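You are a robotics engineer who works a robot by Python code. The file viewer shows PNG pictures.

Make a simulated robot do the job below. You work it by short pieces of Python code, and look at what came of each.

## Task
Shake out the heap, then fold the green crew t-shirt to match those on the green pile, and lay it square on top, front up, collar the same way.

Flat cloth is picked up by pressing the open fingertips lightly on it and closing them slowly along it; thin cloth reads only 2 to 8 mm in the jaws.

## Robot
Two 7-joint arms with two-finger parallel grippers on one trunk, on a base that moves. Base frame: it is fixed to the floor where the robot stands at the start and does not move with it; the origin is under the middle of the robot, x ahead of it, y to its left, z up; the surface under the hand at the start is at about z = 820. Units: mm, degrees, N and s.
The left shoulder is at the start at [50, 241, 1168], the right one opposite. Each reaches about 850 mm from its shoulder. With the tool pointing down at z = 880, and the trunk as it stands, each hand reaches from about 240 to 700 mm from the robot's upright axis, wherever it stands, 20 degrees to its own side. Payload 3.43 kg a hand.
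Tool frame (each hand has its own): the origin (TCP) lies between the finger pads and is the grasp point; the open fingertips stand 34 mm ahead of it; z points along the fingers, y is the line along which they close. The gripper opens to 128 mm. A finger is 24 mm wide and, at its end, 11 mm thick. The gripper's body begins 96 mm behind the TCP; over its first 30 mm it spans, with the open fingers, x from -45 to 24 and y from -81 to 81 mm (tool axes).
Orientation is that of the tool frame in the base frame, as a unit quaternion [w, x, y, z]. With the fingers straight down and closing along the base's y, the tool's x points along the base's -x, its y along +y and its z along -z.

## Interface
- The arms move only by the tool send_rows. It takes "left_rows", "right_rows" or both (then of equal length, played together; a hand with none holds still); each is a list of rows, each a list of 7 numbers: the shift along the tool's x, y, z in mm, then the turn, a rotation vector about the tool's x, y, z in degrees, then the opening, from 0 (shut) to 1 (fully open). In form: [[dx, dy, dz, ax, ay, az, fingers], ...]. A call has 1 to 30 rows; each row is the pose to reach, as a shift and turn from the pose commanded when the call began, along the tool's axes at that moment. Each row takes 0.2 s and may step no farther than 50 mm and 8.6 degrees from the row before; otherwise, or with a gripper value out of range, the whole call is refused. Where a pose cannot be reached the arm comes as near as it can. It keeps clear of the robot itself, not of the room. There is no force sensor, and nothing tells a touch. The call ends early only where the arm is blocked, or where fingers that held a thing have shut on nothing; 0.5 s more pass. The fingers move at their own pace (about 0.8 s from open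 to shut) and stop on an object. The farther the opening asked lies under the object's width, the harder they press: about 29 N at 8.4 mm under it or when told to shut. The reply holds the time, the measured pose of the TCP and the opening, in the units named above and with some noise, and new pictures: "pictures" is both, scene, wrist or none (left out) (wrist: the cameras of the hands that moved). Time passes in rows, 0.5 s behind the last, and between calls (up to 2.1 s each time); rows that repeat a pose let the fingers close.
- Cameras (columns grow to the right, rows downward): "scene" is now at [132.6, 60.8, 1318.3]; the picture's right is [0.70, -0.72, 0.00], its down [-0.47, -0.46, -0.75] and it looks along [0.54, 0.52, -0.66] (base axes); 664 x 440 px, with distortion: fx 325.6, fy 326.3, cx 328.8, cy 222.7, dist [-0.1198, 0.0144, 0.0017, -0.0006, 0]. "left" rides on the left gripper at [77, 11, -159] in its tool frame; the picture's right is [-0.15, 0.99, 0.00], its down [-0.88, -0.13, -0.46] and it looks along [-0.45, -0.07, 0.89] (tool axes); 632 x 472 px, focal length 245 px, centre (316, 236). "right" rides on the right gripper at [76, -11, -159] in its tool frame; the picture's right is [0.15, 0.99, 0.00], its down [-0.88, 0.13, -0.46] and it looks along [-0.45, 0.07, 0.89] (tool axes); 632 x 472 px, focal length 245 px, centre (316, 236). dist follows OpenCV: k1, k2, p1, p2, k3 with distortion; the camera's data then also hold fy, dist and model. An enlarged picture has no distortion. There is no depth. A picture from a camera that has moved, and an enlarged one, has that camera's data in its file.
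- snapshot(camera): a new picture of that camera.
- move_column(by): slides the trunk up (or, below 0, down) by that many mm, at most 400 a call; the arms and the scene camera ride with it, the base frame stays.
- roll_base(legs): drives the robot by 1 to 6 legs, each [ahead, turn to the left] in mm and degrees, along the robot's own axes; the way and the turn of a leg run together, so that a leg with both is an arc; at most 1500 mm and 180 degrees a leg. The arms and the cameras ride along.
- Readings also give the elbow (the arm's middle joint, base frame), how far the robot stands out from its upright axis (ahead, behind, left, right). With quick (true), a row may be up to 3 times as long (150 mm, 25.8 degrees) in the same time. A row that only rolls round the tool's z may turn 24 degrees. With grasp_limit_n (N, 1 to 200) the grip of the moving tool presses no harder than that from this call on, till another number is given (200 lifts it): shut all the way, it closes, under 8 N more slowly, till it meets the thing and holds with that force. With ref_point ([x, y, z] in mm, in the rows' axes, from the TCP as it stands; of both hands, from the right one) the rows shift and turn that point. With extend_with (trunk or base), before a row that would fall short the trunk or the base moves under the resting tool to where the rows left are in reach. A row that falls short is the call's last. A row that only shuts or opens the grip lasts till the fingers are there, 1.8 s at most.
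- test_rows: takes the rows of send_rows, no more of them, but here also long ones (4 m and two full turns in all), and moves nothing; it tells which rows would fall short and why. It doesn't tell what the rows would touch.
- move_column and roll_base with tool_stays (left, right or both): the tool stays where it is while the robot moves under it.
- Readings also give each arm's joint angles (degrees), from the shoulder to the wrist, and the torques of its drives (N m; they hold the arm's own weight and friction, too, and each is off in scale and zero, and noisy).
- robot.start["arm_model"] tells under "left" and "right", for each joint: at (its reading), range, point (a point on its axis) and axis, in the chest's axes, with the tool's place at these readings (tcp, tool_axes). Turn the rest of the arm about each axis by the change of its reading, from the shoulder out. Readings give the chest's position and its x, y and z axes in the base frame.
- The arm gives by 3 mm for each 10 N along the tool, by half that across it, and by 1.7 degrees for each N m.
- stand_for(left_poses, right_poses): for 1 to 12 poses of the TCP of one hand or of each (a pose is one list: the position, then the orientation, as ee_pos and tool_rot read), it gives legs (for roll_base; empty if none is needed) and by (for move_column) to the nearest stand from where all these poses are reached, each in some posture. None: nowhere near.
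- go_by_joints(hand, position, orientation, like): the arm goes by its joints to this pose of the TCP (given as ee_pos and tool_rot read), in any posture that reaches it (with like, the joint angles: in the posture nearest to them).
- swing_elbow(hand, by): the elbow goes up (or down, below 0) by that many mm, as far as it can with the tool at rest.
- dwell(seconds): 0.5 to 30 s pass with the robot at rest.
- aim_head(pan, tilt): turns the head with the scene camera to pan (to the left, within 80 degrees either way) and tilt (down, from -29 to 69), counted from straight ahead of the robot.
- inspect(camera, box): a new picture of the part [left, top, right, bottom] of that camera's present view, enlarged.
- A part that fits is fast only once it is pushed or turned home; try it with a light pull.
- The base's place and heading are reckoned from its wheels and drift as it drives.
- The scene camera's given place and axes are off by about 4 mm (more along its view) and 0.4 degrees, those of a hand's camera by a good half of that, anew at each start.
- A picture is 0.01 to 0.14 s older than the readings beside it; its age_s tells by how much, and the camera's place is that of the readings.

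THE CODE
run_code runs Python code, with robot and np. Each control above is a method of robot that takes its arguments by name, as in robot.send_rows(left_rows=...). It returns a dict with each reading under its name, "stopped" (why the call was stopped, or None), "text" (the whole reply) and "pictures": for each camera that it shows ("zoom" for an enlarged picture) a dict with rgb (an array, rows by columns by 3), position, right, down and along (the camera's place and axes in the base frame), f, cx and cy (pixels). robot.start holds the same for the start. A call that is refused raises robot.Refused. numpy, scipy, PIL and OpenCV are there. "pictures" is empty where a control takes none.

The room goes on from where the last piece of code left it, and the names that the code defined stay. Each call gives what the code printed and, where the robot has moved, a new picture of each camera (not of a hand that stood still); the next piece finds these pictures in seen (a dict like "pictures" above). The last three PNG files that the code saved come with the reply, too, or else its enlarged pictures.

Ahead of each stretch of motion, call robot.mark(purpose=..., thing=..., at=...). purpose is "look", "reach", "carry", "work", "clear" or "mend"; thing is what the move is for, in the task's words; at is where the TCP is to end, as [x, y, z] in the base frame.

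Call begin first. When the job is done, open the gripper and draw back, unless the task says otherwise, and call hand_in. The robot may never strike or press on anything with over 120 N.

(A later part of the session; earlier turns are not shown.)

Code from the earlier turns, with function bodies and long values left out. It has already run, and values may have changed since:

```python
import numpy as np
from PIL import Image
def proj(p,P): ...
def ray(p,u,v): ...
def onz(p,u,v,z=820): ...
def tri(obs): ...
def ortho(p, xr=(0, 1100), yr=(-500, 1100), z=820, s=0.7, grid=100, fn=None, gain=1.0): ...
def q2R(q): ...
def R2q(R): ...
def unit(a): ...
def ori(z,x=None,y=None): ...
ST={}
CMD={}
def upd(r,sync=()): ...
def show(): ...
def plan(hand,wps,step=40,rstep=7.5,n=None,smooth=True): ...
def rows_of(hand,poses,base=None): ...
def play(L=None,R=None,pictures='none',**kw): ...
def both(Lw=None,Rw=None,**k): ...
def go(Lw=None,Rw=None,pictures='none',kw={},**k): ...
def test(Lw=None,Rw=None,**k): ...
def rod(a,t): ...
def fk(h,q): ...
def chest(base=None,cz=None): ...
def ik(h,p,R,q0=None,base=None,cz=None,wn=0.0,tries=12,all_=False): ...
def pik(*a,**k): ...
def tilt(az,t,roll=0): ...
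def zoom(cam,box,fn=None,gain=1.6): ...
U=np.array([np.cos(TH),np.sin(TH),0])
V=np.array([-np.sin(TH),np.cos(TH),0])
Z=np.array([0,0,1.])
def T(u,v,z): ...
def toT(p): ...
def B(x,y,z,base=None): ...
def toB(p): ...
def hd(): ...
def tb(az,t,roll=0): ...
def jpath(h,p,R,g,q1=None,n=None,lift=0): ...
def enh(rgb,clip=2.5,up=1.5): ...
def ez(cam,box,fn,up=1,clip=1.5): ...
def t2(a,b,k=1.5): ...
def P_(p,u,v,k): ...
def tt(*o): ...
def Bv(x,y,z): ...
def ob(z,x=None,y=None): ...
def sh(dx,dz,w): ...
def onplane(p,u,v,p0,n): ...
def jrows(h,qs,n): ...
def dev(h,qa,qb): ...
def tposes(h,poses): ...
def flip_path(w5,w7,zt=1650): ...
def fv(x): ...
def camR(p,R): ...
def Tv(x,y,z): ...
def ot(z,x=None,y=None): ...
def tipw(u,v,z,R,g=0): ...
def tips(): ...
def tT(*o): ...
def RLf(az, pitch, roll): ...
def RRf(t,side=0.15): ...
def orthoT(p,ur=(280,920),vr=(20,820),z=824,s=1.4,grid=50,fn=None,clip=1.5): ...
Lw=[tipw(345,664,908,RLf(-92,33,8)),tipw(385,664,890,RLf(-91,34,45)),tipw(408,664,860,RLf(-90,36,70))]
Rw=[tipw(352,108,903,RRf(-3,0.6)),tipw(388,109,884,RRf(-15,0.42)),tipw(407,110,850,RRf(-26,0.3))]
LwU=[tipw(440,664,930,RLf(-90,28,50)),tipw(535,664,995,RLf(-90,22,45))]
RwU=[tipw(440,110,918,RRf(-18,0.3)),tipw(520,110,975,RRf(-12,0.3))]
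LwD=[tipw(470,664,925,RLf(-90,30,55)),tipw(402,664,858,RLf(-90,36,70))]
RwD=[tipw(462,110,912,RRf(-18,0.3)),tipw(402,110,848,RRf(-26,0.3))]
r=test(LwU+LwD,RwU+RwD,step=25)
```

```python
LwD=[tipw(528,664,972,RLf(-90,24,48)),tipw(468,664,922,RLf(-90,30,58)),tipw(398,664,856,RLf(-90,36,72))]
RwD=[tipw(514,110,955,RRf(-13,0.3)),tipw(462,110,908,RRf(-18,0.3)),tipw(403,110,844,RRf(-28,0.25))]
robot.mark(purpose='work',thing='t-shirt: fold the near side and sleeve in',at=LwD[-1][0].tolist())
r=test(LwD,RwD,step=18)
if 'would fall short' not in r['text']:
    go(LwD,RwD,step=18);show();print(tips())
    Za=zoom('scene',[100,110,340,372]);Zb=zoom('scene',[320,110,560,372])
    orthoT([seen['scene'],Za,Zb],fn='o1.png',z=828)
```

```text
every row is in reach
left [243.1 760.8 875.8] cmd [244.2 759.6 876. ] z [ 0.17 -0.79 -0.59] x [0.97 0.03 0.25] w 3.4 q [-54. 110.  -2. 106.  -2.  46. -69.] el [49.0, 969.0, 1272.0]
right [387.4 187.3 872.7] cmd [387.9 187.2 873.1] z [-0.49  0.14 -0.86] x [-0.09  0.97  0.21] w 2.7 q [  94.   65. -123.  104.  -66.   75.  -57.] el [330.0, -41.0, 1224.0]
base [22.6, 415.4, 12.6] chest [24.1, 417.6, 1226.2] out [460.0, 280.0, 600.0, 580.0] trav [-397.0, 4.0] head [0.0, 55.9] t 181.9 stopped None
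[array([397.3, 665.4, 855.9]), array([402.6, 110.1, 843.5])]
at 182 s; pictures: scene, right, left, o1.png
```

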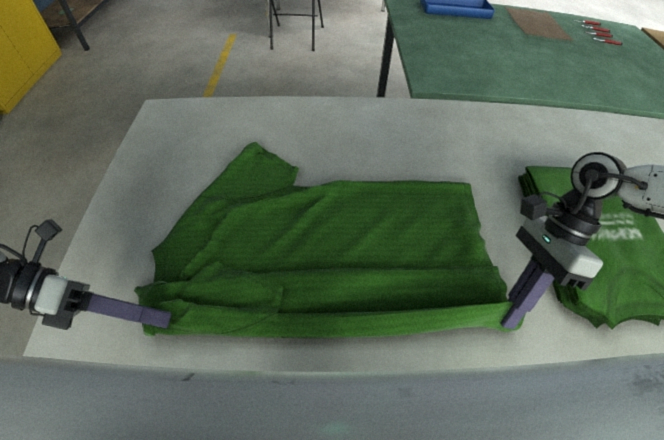

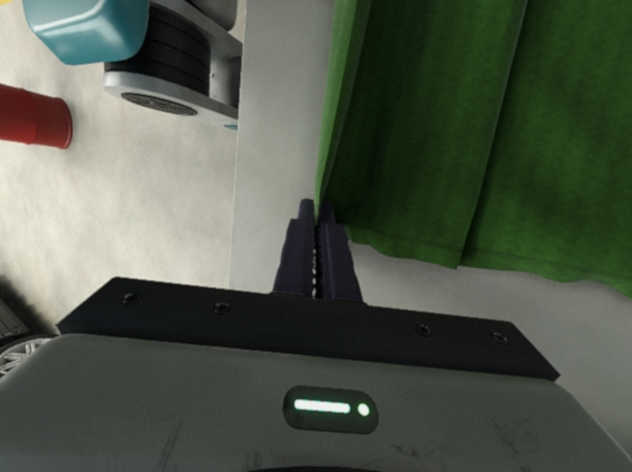

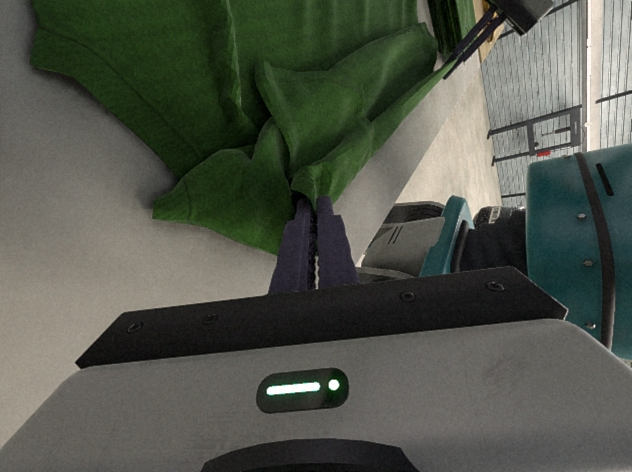

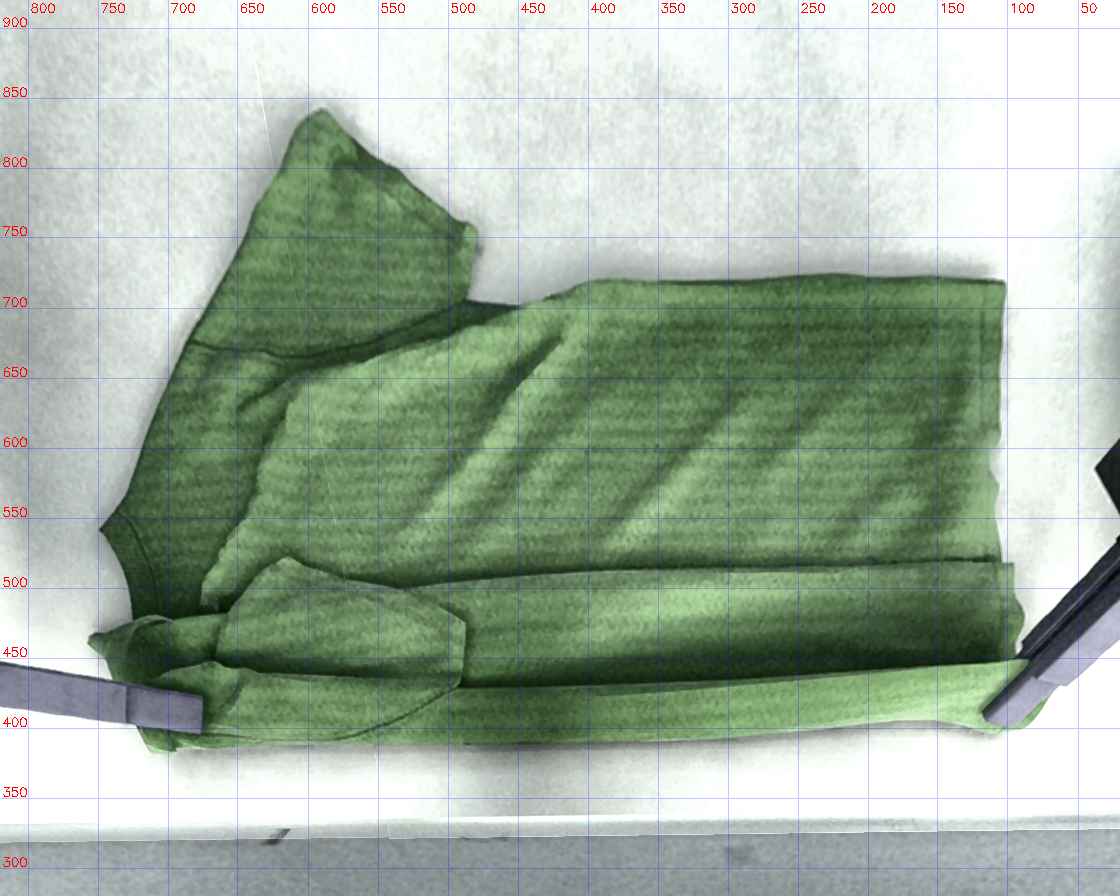

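```python
Lw=[tipw(352,664,880,RLf(-91,34,30)),tipw(300,664,890,RLf(-92,33,-12))]
Rw=[tipw(356,109,872,RRf(-10,0.5)),tipw(309,107,886,RRf(6,0.75))]
r=test(Lw,Rw,step=15,rstep=7)
if 'would fall short' not in r['text']:
    robot.mark(purpose='mend',thing='t-shirt: pull out the pleat',at=Lw[-1][0].tolist())
    go(Lw,Rw,step=15,rstep=7);show();print(tips())
    Za=zoom('scene',[100,110,340,372]);Zb=zoom('scene',[320,110,560,372])
    orthoT([seen['scene'],Za,Zb],fn='o1.png',z=826)
```

```text
every row is in reach
left [149.4 741.4 907.8] cmd [149.1 740.2 908.5] z [ 0.14 -0.83 -0.54] x [-0.11 -0.56  0.82] w 3.4 q [  -8.  107.  -52.  119.  -11.   48. -156.] el [-27.0, 962.0, 1300.0]
right [280.7 149.8 912.8] cmd [281.2 148.9 913.1] z [-0.04  0.61 -0.79] x [-0.23  0.77  0.6 ] w 2.7 q [  96.  125. -123.  133.  -73.   63.  -94.] el [25.0, -99.0, 1197.0]
base [22.6, 415.4, 12.6] chest [24.0, 417.6, 1225.6] out [280.0, 280.0, 600.0, 570.0] trav [-397.0, 4.0] head [0.0, 55.9] t 185.5 stopped None
[array([300.4, 665.1, 889.3]), array([308.9, 108.1, 885.8])]
at 186 s; pictures: scene, right, left, o1.png
```

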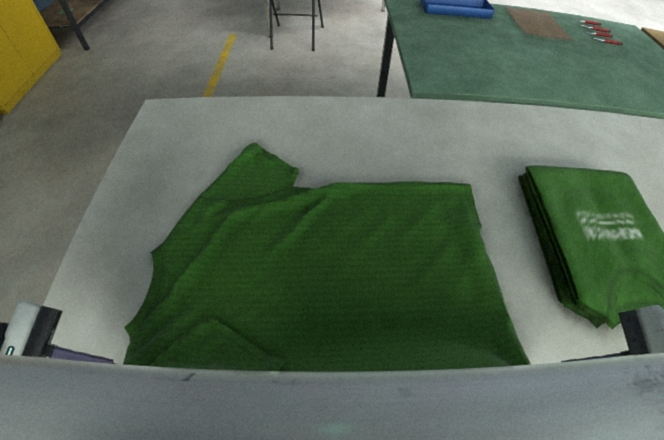

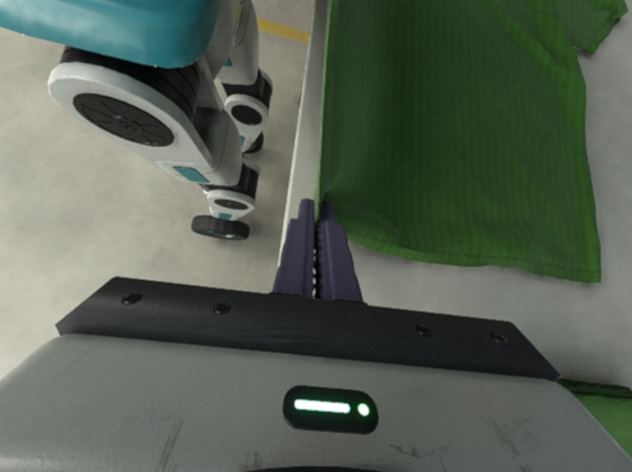

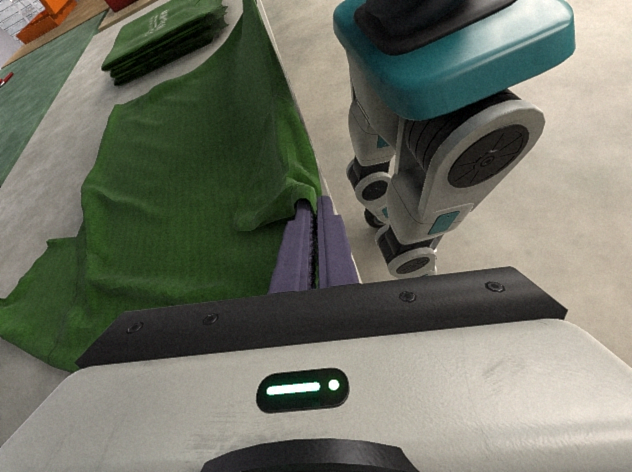

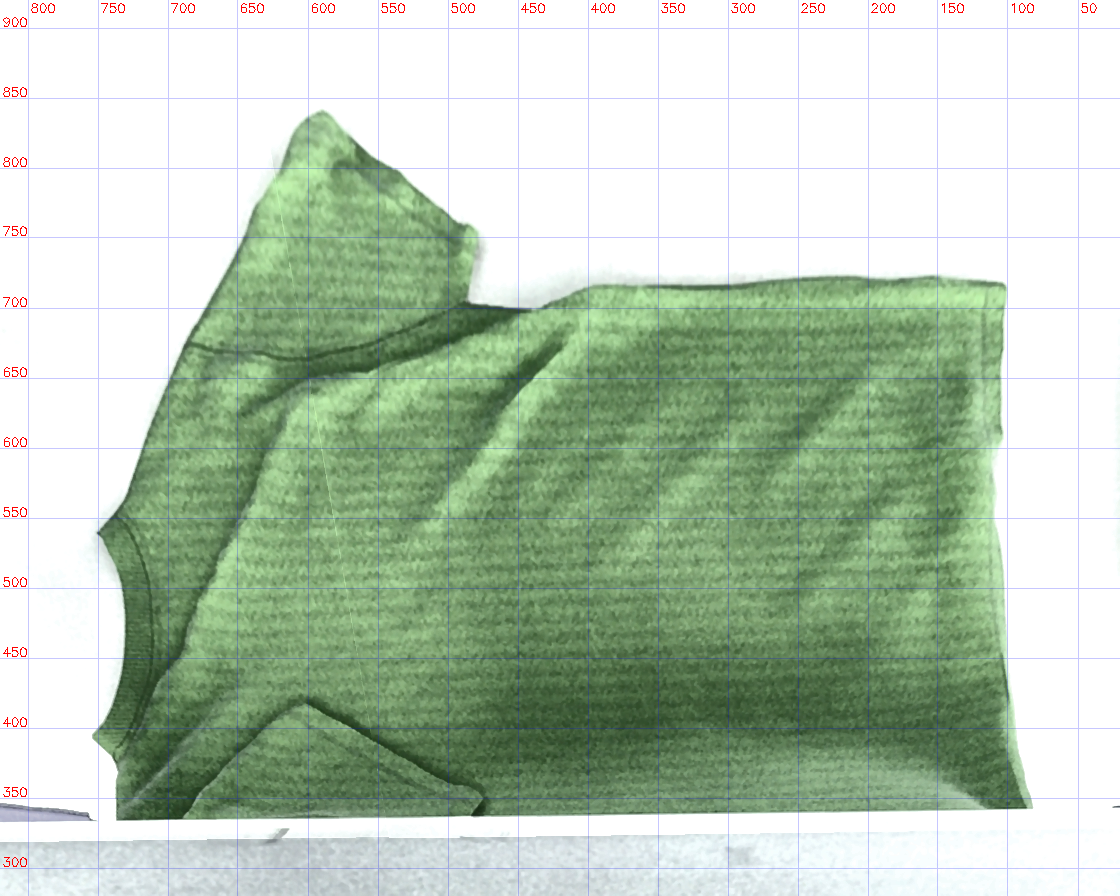

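```python
Lw=[tipw(333,664,886,RLf(-91,34,38)),tipw(370,664,872,RLf(-90,35,66)),tipw(403,664,855,RLf(-90,36,78))]
Rw=[tipw(342,108,884,RRf(-8,0.55)),tipw(376,109,868,RRf(-20,0.36)),tipw(404,110,845,RRf(-28,0.25))]
r=test(Lw,Rw,step=12,rstep=7)
if 'would fall short' not in r['text']:
    robot.mark(purpose='work',thing='t-shirt: fold the near side and sleeve in',at=Lw[-1][0].tolist())
    go(Lw,Rw,step=12,rstep=7);show();print(tips())
    Za=zoom('scene',[100,110,340,372]);Zb=zoom('scene',[320,110,560,372])
    orthoT([seen['scene'],Za,Zb],fn='o1.png',z=828)
    Z1=ez('left',[200,100,440,290],'z1.png',1.4,1.0)
```

```text
every row is in reach
left [248.9 761.7 874.9] cmd [249.1 760.6 875. ] z [ 0.17 -0.79 -0.59] x [0.98 0.09 0.17] w 3.4 q [-57. 115.  -3. 105.   5.  46. -68.] el [72.0, 965.0, 1281.0]
right [388.6 187.6 873.9] cmd [388.8 187.4 874.1] z [-0.49  0.14 -0.86] x [-0.1   0.97  0.22] w 2.7 q [  93.   65. -122.  103.  -66.   76.  -58.] el [330.0, -41.0, 1223.0]
base [22.5, 415.4, 12.6] chest [23.6, 417.4, 1226.3] out [470.0, 280.0, 590.0, 580.0] trav [-397.0, 4.0] head [0.0, 55.9] t 190.0 stopped None
[array([403. , 665.2, 854.8]), array([403.9, 110.3, 844.7])]
at 192 s; pictures: scene, right, left, o1.png, z1.png
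```

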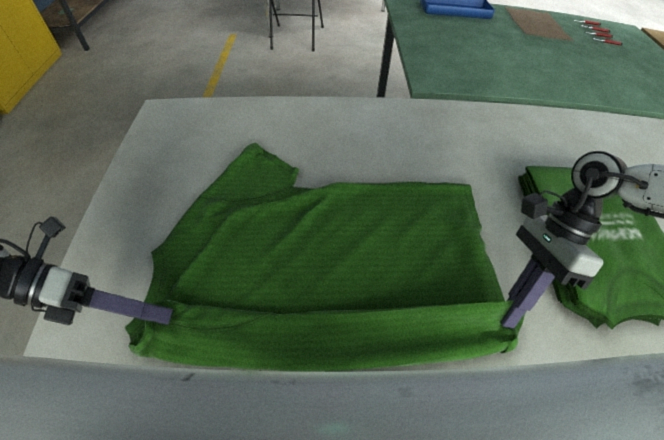

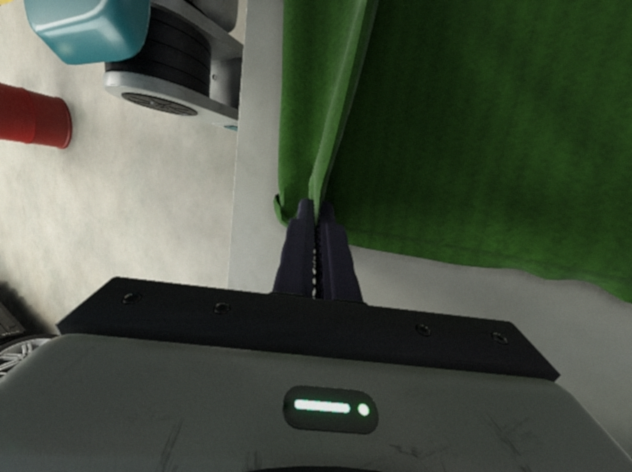

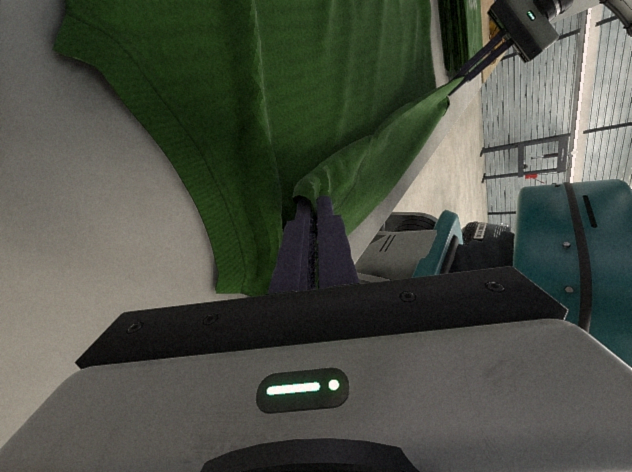

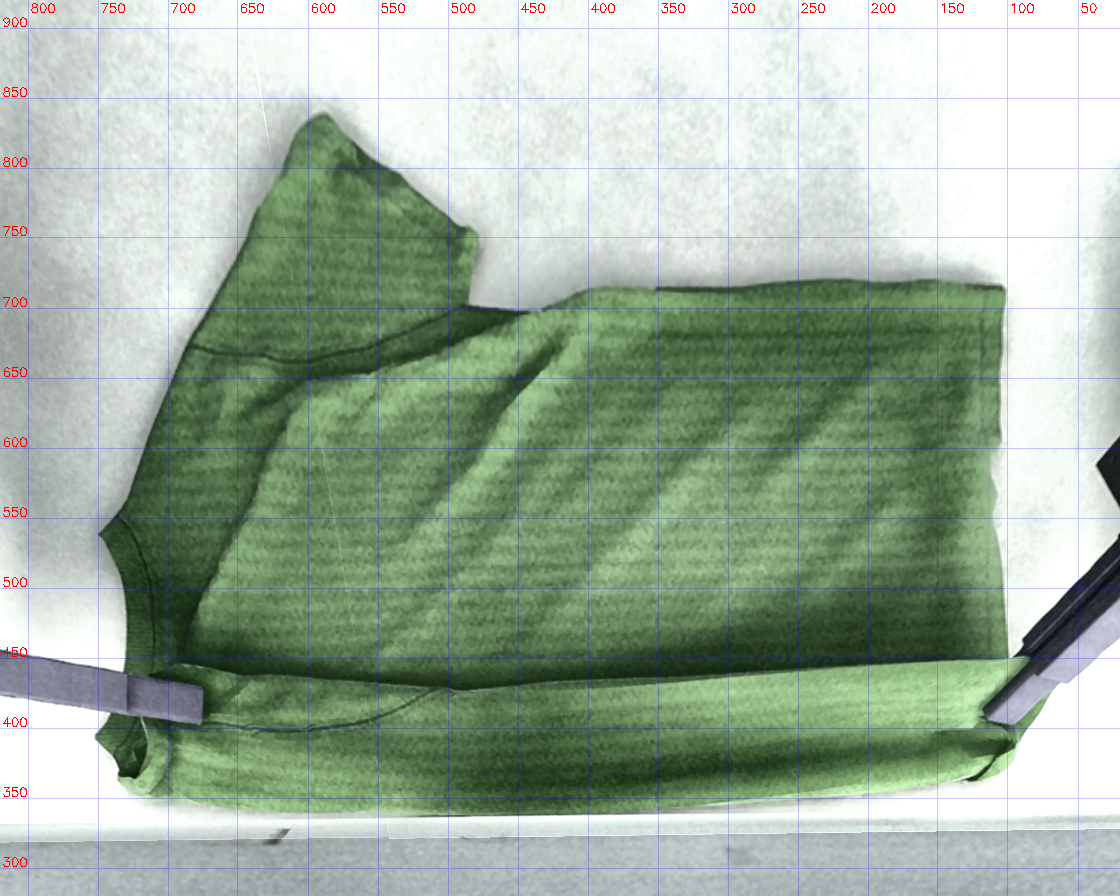

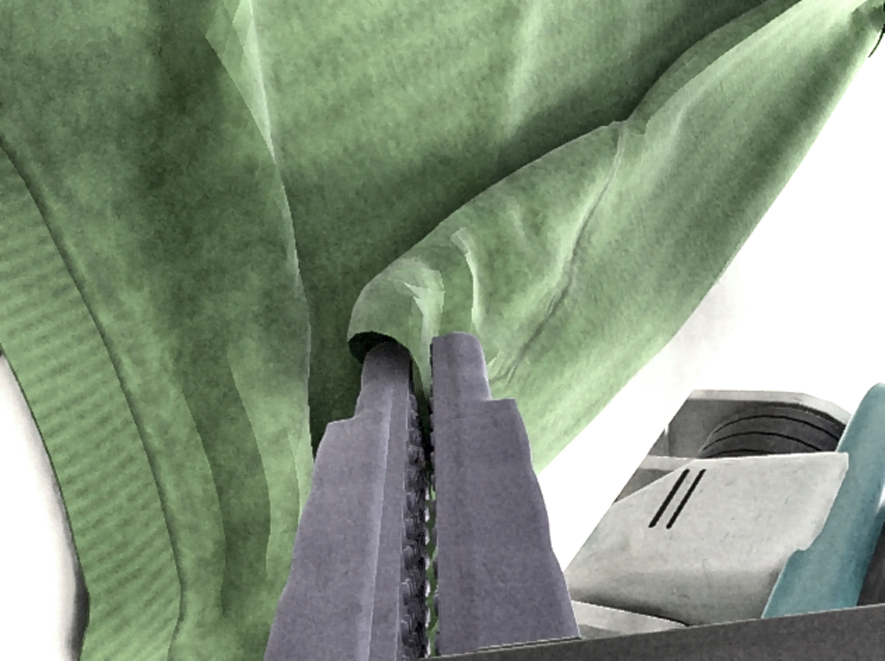

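```python
robot.mark(purpose='clear',thing='near side of the t-shirt',at=T(440,760,950).tolist())
pl,Rl_,_=CMD['left'];pr,Rr_,_=CMD['right']
play(L=[(pl,Rl_,0.11),(pl,Rl_,0.11)],R=[(pr,Rr_,0.13),(pr,Rr_,0.13)])
zl=Rl_.apply([0,0,1]);zr=Rr_.apply([0,0,1])
Lw=[(pl+V*28+Z*6+U*3,None,0.11),(pl+V*60+Z*20+U*8,None,0.11),(pl+V*85+Z*75+U*30,None,0.2)]
Rw=[(pr-zr*20+U*4,None,0.13),(pr-zr*45+U*10,None,0.15),(pr-zr*90+U*30,None,0.25)]
go(Lw,Rw,step=14);show()
Za=zoom('scene',[100,110,340,372]);Zb=zoom('scene',[320,110,560,372])
orthoT([seen['scene'],Za,Zb],fn='o1.png',z=828)
```

```text
left [260.3 851.4 950. ] cmd [260.6 850.  950. ] z [ 0.17 -0.79 -0.59] x [0.98 0.09 0.17] w 26.4 q [-38. 119. -18.  94.   5.  66. -64.] el [58.0, 954.0, 1329.0]
right [462.9 180.9 951.7] cmd [462.8 181.  951.2] z [-0.5   0.14 -0.86] x [-0.09  0.97  0.21] w 32.8 q [  99.   60. -116.   89.  -60.   90.  -62.] el [349.0, -22.0, 1245.0]
base [22.5, 415.4, 12.6] chest [23.8, 417.4, 1227.0] out [540.0, 280.0, 620.0, 570.0] trav [-397.0, 4.0] head [0.0, 55.9] t 200.5 stopped None
at 201 s; pictures: scene, right, left, o1.png
```

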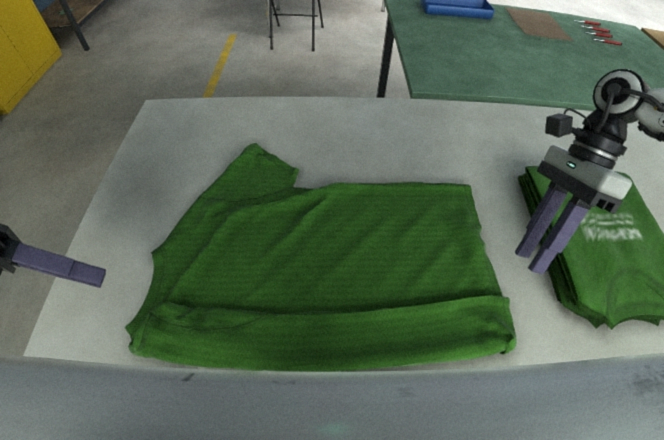

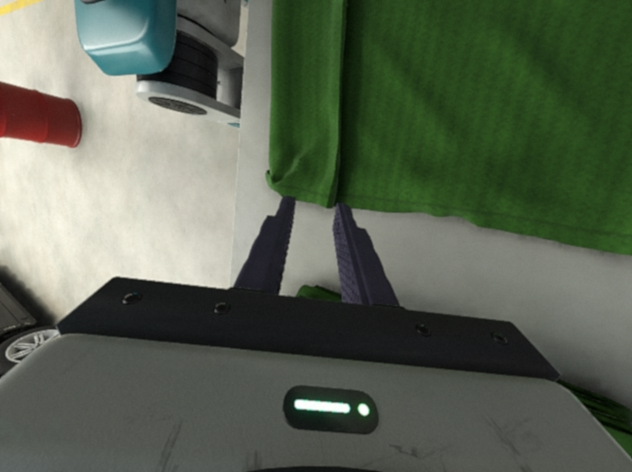

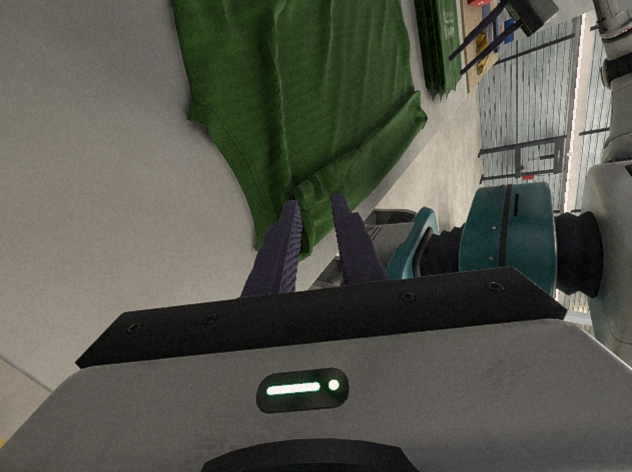

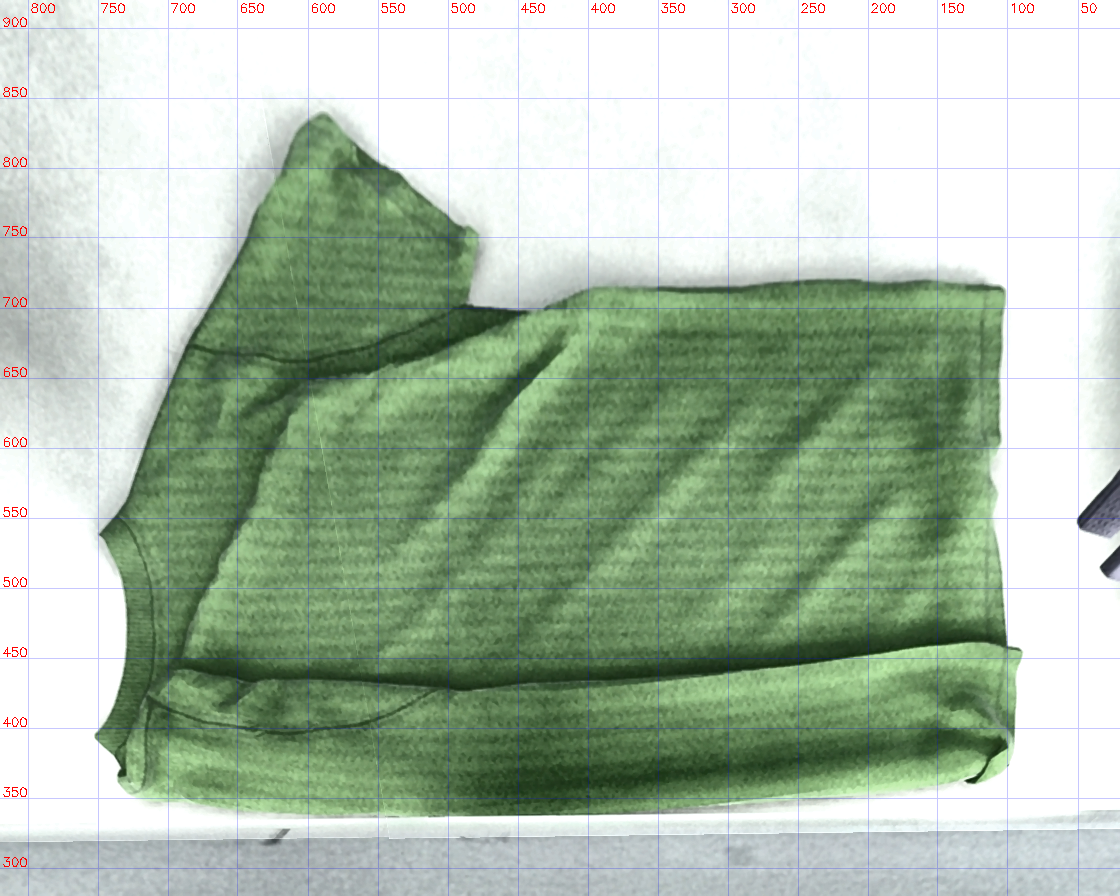

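```python
Z1=ez('left',[230,80,450,270],'z1.png',1.5,1.0)
Z2=ez('right',[245,120,385,230],'z2.png',1.4,1.0)
Z3=ez('scene',[440,280,540,365],'z3.png',1.4,1.0)
```

```text
at 201 s; pictures: z1.png, z2.png, z3.png
```

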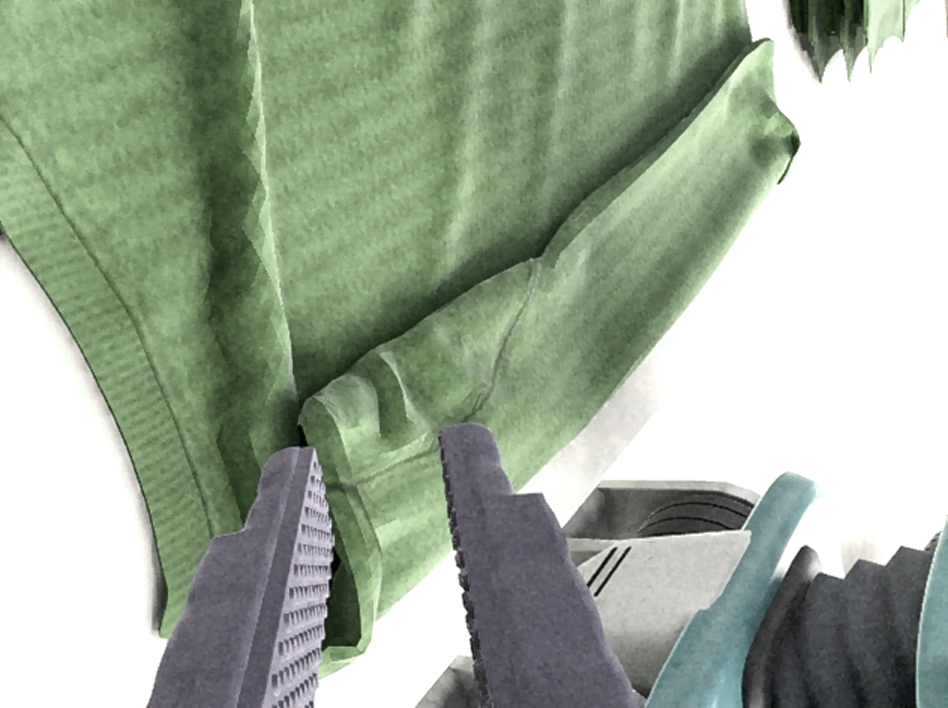

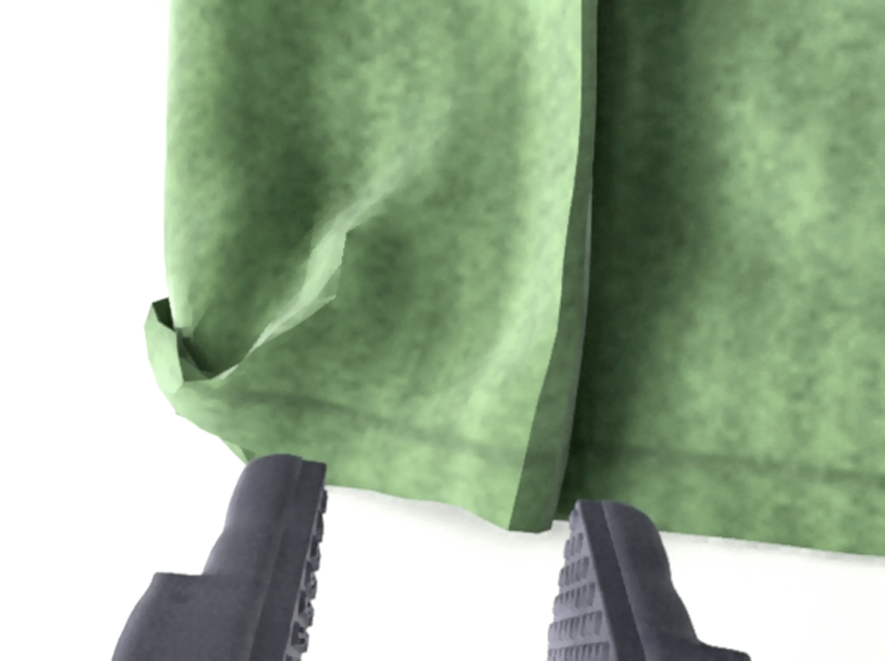

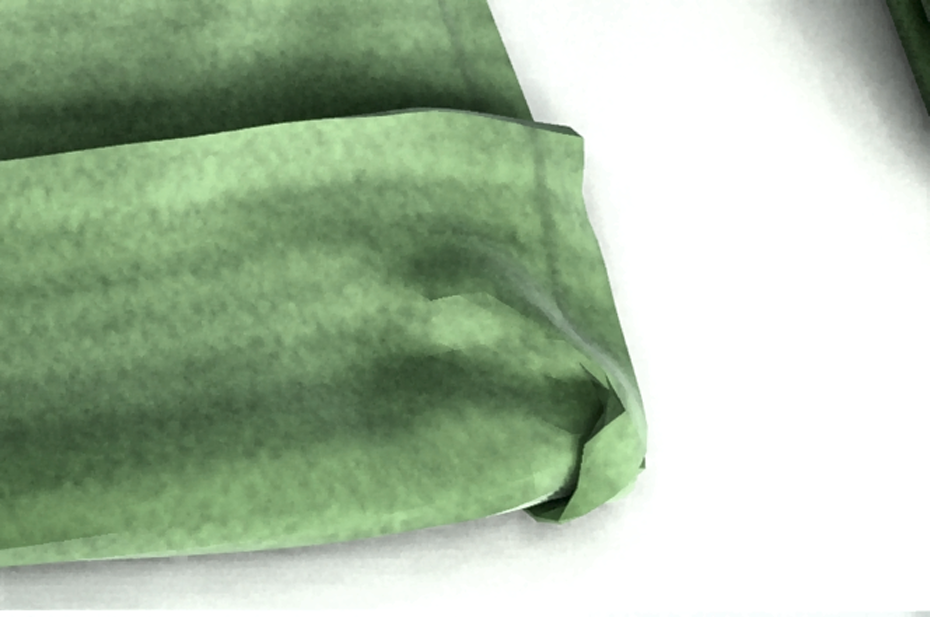

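```python
def pinchR(eaz,t):
    """jaw plane along table azimuth eaz; fingers lean t deg toward eaz; tool x (camera) on the eaz side"""
    e=np.array([np.cos(np.radians(eaz)),np.sin(np.radians(eaz)),0]);z=e*np.sin(np.radians(t))+np.array([0,0,-np.cos(np.radians(t))])
    return ot(z,x=e)
def chain(h,poses,q0=None):
    q=q0 if q0 is not None else ST[h+'_joint angles']
    for p,R,g in poses:
        o=ik(h,p,R,q0=q);q=o[2];print('  ',toT(p).round(),o[0],round(o[1]),q.round(),toT(o[3]).round())
    return q
RLp=pinchR(-30,25)
print('L');pik('left',tipw(800,612,880,RLp)[0],RLp)
print('L chain');chain('left',[tipw(800,612,880,RLp),tipw(800,612,821,RLp),tipw(740,612,960,pinchR(-50,25)),tipw(600,612,1020,pinchR(-80,25)),tipw(460,612,960,pinchR(-110,25)),tipw(400,612,860,pinchR(-130,25))],q0=[70,45,-80,70,-90,70,0])
RRp=pinchR(90,0)
print('R chain');chain('right',[tipw(700,125,880,RRp),tipw(700,125,821,RRp),tipw(600,125,900,RRp),tipw(520,125,845,RRf(-15,0.1))])
```

```text
L
  err 0.0 margin 53 q [ 80.  30. -92.  58. -92.  55.  -3.] elbow [ 255.  859. 1179.]
  err 0.0 margin 52 q [  73.   29.  -76.   58. -103.   61.   -4.] elbow [ 251.  855. 1149.]
  err 0.0 margin 46 q [  65.   26.  -58.   58. -117.   69.   -7.] elbow [ 248.  841. 1115.]
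  err 0.0 margin 29 q [  56.   18.  -34.   58. -135.   78.  -14.] elbow [ 249.  806. 1075.]
  err 0.0 margin 1 q [ 64. -22.  55.  58. 145.  82. -57.] elbow [ 302.  625. 1106.]
  err 0.0 margin 0 q [ 94. -23. 123.  58. -85. -56. 107.] elbow [ 327.  628. 1237.]
L chain
   [788. 619. 911.] 0.0 53 [ 77.  30. -85.  58. -97.  58.  -4.] [ 427.  786. 1166.]
   [788. 619. 852.] 0.0 49 [ 71.  27. -84.  51. -98.  52.  -7.] [ 427.  770. 1136.]
   [731. 623. 991.] 0.0 48 [ 84.  41. -84.  74. -86.  67. -20.] [ 400.  838. 1203.]
   [ 598.  626. 1051.] 0.0 38 [ 92.  58. -86.  98. -72.  77. -42.] [ 337.  898. 1235.]
   [465. 626. 991.] 0.0 26 [ 81.  69. -83. 118. -72.  78. -64.] [ 283.  928. 1208.]
   [409. 623. 891.] 0.0 25 [ 63.  66. -83. 119. -83.  75. -83.] [ 282.  923. 1165.]
R chain
   [700. 125. 914.] 0.0 35 [ 85.  35. -96.  62. -89.  80. -62.] [ 430.    4. 1201.]
   [700. 125. 855.] 0.0 39 [ 77.  33. -93.  57. -94.  76. -64.] [ 431.   15. 1167.]
   [600. 125. 934.] 0.0 34 [ 88.  52. -97.  95. -92.  81. -46.] [ 373.  -67. 1216.]
   [529. 122. 878.] 0.0 32 [ 78.  55. -96.  93. -84.  83. -51.] [ 358.  -76. 1185.]
at 201 s; pictures: none, as the robot has not moved
```

```python
pre=tipw(775,626,930,RLp)
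q0=np.array(ST['left_joint angles'])
for like in([77,30,-85,58,-97,58,-4],[95,35,-115,62,-75,55,-4]):
    q1=ik('left',pre[0],RLp,q0=like,wn=0.05)[2];print(q1.round(),dev('left',q0,q1))
    for p,R in jrows('left',[q0,q1],8): print('   ',toT(p+R.apply([0,0,34])).round())
```

```text
[ 81.  38. -84.  70. -97.  63.   2.] (126, 122)
    [433. 750. 930.]
    [425. 795. 916.]
    [425. 811. 886.]
    [441. 801. 849.]
    [477. 771. 818.]
    [533. 732. 802.]
    [605. 691. 811.]
    [688. 656. 850.]
    [775. 626. 930.]
[  97.   36. -113.   70.  -78.   49.    1.] (139, 134)
    [433. 750. 930.]
    [427. 801. 911.]
    [428. 813. 876.]
    [446. 790. 835.]
    [485. 745. 804.]
    [539. 693. 792.]
    [607. 651. 804.]
    [686. 628. 845.]
    [775. 626. 930.]
at 201 s; pictures: none, as the robot has not moved
```

```python
best=[]
for (u,v,z,eaz,t) in((480,740,1060,-70,40),(520,720,1080,-60,40),(560,700,1100,-50,35),(470,740,1100,-80,55),(520,730,1050,-70,55)):
    R=pinchR(eaz,t);w=tipw(u,v,z,R)
    for like in([60,75,-60,100,-50,70,-30],[30,85,-50,100,-30,70,-40],[90,75,-100,100,-50,60,-30]):
        o=ik('left',w[0],R,q0=like,wn=0.08);q1=o[2]
        P=np.array([toT(p+R_.apply([0,0,34])) for p,R_ in jrows('left',[q0,q1],20)])
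        print((u,v,z,eaz,t),o[0],q1.round(),dev('left',q0,q1),'min tip z',P[:,2].min().round())
```

```text
(480, 740, 1060, -70, 40) 0.1 [ 65. 100. -61. 113. -50.  72. -61.] (29, 0) min tip z 930.0
(480, 740, 1060, -70, 40) 0.1 [ 43. 103. -43. 113. -45.  67. -66.] (16, 0) min tip z 930.0
(480, 740, 1060, -70, 40) 0.1 [ 99.  98. -90. 113. -54.  76. -58.] (48, 0) min tip z 930.0
(520, 720, 1080, -60, 40) 0.1 [ 66.  95. -56. 115. -58.  68. -43.] (29, 0) min tip z 930.0
(520, 720, 1080, -60, 40) 0.1 [ 42.  98. -35. 115. -54.  65. -45.] (18, 0) min tip z 930.0
(520, 720, 1080, -60, 40) 0.1 [100.  94. -88. 115. -60.  70. -41.] (46, 0) min tip z 930.0
(560, 700, 1100, -50, 35) 0.1 [ 72.  83. -52. 115. -73.  76. -18.] (33, 0) min tip z 930.0
(560, 700, 1100, -50, 35) 0.3 [ 58.  81. -37. 115. -75.  78. -17.] (33, 0) min tip z 930.0
(560, 700, 1100, -50, 35) 0.1 [105.  84. -88. 115. -70.  72. -19.] (41, 0) min tip z 930.0
(470, 740, 1100, -80, 55) 0.2 [ 67.  98. -65. 102. -32.  80. -81.] (27, 0) min tip z 930.0
(470, 740, 1100, -80, 55) 0.2 [ 45. 101. -47. 102. -28.  78. -85.] (15, 0) min tip z 930.0
(470, 740, 1100, -80, 55) 0.2 [100.  98. -94. 102. -37.  83. -77.] (47, 0) min tip z 930.0
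(520, 730, 1050, -70, 55) 0.3 [ 61.  96. -68. 103. -35.  64. -79.] (39, 0) min tip z 930.0
(520, 730, 1050, -70, 55) 0.2 [ 40.  97. -49. 103. -31.  62. -82.] (25, 0) min tip z 930.0
(520, 730, 1050, -70, 55) 0.2 [ 95.  95. -99. 103. -38.  66. -76.] (59, 0) min tip z 930.0
at 201 s; pictures: none, as the robot has not moved
```

```python
Rm=pinchR(-50,35);w=tipw(570,700,1085,Rm);q1=ik('left',w[0],Rm,q0=[72,83,-52,115,-73,76,-18],wn=0.08)[2]
robot.mark(purpose='reach',thing='far sleeve and far hem corner of the t-shirt',at=tipw(795,612,821,RLp)[0].tolist())
r=robot.go_by_joints(hand='left',position=w[0].tolist(),orientation=R2q(Rm),like=q1.tolist());upd(r,('left',))
Lw=[tipw(700,650,990,pinchR(-38,28),0.35),tipw(778,620,885,RLp,0.45)]
Rw=[tipw(600,115,925,RRf(-12,0.1),0.35),tipw(698,128,885,RRp,0.45)]
r=test(Lw,Rw)
if 'would fall short' not in r['text']:
    go(Lw,Rw);show()
    ZL=ez('left',[190,110,450,300],'z1.png',1.4,1.0)
    ZR=ez('right',[190,110,450,300],'z2.png',1.4,1.0)
```

```text
every row is in reach
left [616.8 772.5 916.2] cmd [617.1 773.7 915.8] z [ 0.4  -0.13 -0.9 ] x [ 0.86 -0.28  0.43] w 57.5 q [  69.   34.  -70.   67. -108.   65.   -1.] el [229.0, 873.0, 1135.0]
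right [654.9 271.7 919.2] cmd [655.7 271.5 919. ] z [ 0.  0. -1.] x [-0.21  0.98 -0.  ] w 57.7 q [  95.   33. -116.   64.  -75.   72.  -62.] el [423.0, 102.0, 1243.0]
base [22.5, 415.4, 12.6] chest [23.3, 417.4, 1226.2] out [700.0, 280.0, 470.0, 470.0] trav [-397.0, 4.0] head [0.0, 55.9] t 207.1 stopped None
at 207 s; pictures: scene, right, left, z1.png, z2.png
```

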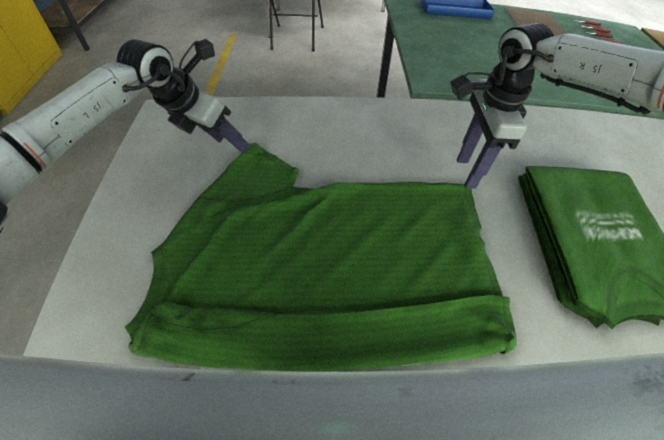

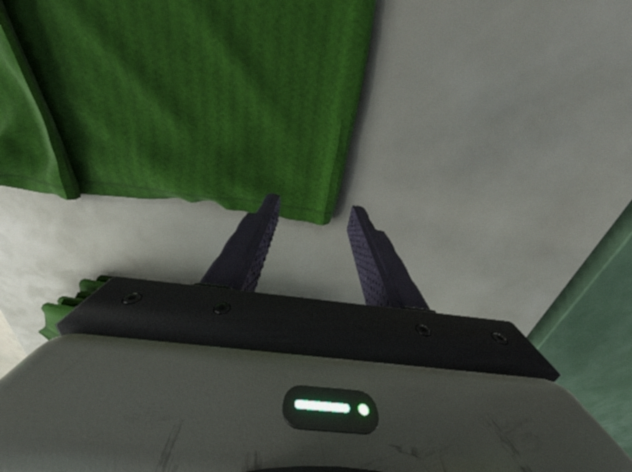

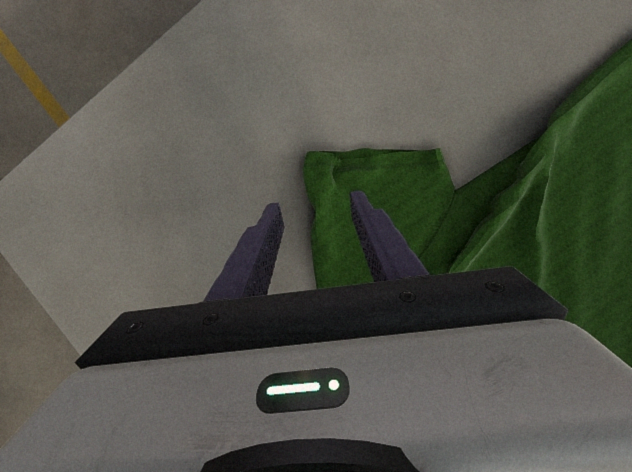

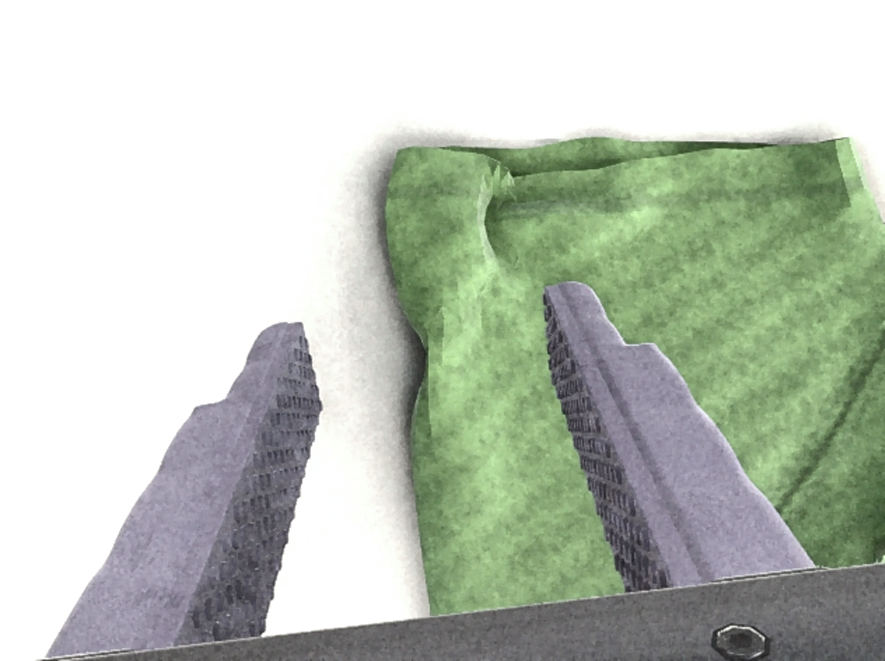

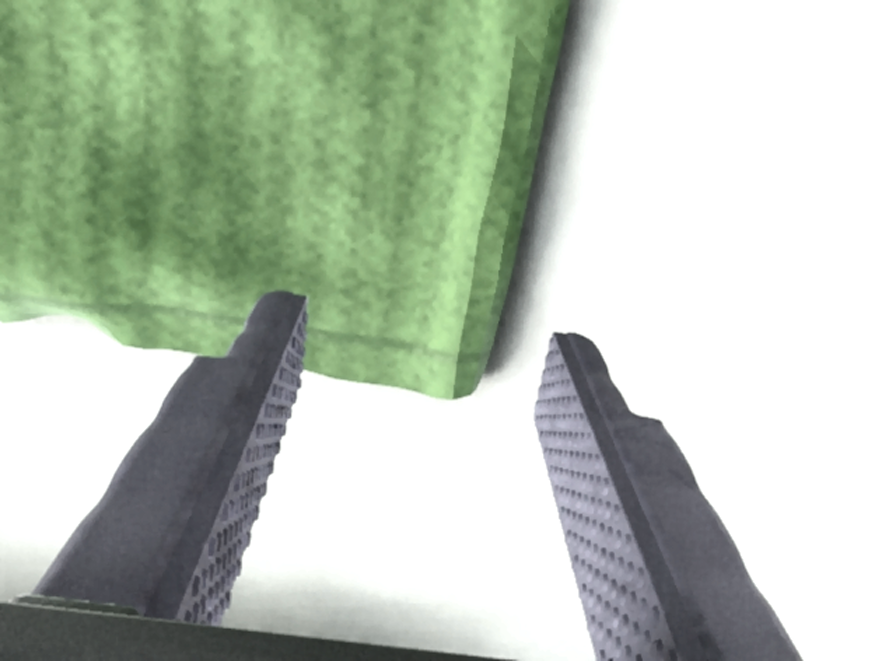

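```python
Zs1=ez('scene',[225,125,315,195],'z1.png',1.2,1.0);Zs2=ez('scene',[430,160,510,215],'z2.png',1.2,1.0)
a=orthoT(ZL,ur=(660,880),vr=(460,700),z=826,s=2.6,grid=20);b=orthoT(ZR,ur=(600,820),vr=(40,260),z=826,s=2.6,grid=20,fn='o2.png');a=orthoT(ZL,ur=(660,880),vr=(460,700),z=826,s=2.6,grid=20,fn='o1.png')
Image.fromarray(np.hstack([np.array(Image.open('o1.png')),np.array(Image.open('o2.png'))])).save('z3.png')
```

```text
at 207 s; pictures: o2.png, o1.png, z3.png
```

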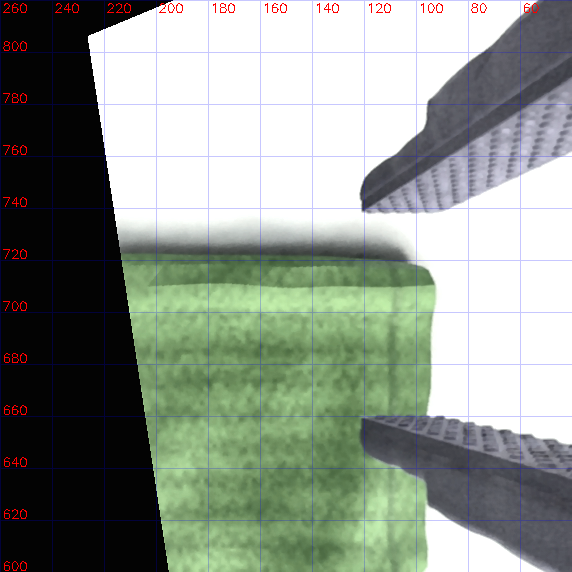

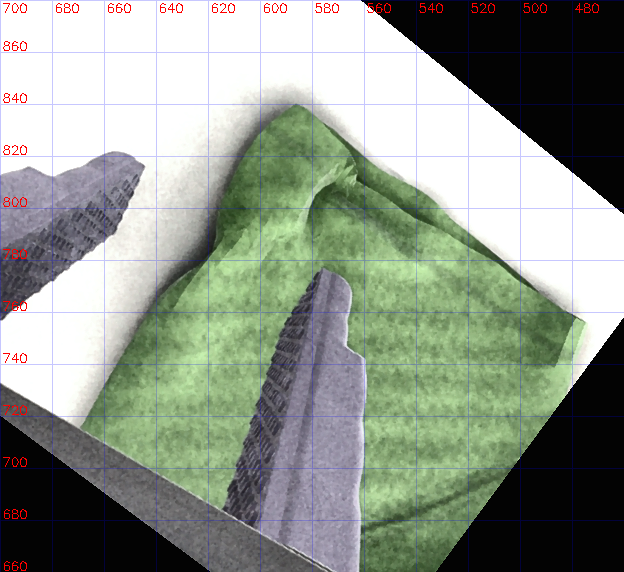

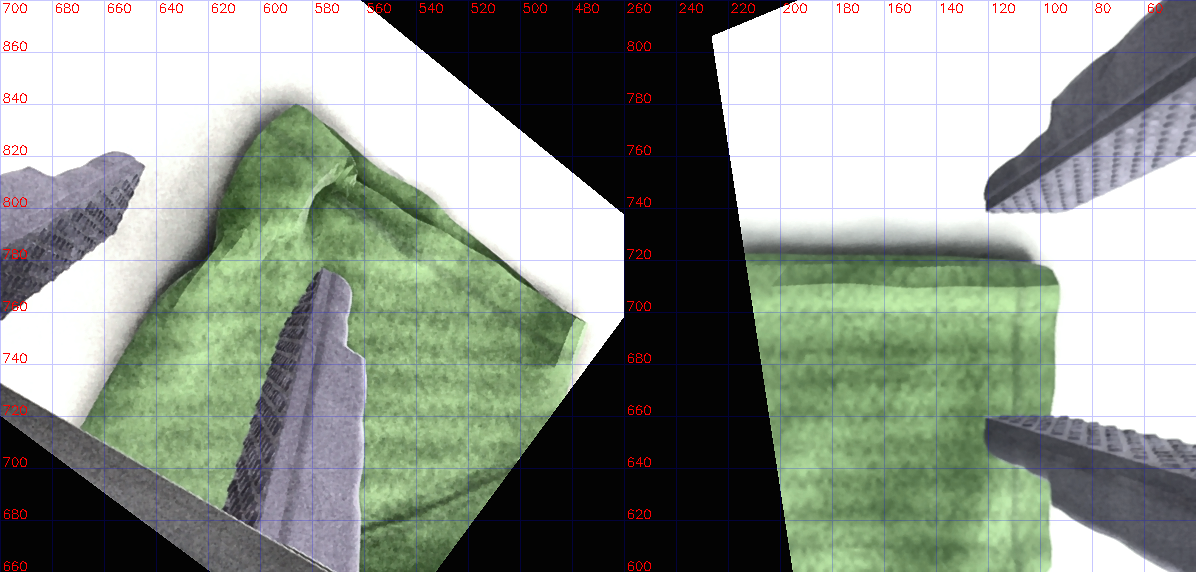

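```python
RLp=pinchR(-30,15)
def tq(): return np.array(ST['left_joint torques']),np.array(ST['right_joint torques'])
Lw=[tipw(790,602,850,RLp,0.45),tipw(796,597,832,RLp,0.45)]
Rw=[tipw(702,123,850,RRp,0.45),tipw(703,122,829,RRp,0.45)]
L,R=both(Lw,Rw,step=20)
L+=[tipw(796,597,827,RLp,0.45),tipw(796,597,824,RLp,0.45)];R+=[tipw(703,122,824,RRp,0.45),tipw(703,122,821,RRp,0.45)]
print(tq())
play(L,R);show();print(tips(),tq())
ZL=ez('left',[220,130,420,280],'z1.png',1.4,1.0)
ZR=ez('right',[220,130,420,280],'z2.png',1.4,1.0)
```

```text
(array([18.5 ,  1.77,  7.87,  1.12, -0.07, -0.44, -0.03]), array([ 1.417e+01, -1.100e-01,  4.830e+00, -1.060e+00,  1.000e-02,
       -1.600e-01, -1.000e-02]))
left [644.8 752.1 857.6] cmd [644.8 753.3 856.8] z [ 0.25 -0.09 -0.97] x [ 0.92 -0.3   0.26] w 57.5 q [  71.   14.  -72.   34. -107.   67.  -13.] el [290.0, 784.0, 1134.0]
right [661.6 266.2 855.5] cmd [661.8 266.7 855. ] z [-0.  0. -1.] x [-0.21  0.98  0.  ] w 57.7 q [  87.   30. -115.   56.  -76.   67.  -66.] el [427.0, 117.0, 1205.0]
base [22.5, 415.4, 12.6] chest [23.6, 417.5, 1226.2] out [720.0, 280.0, 360.0, 450.0] trav [-397.0, 4.0] head [0.0, 55.9] t 208.8 stopped None
[array([795.7, 595.6, 824.8]), array([702.7, 121.7, 821.5])] (array([19.69,  0.56,  3.97,  1.15,  0.07, -0.21, -0.08]), array([13.85, -0.47,  4.44, -0.73,  0.11, -0.11, -0.03]))
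at 209 s; pictures: scene, right, left, z1.png, z2.png
```

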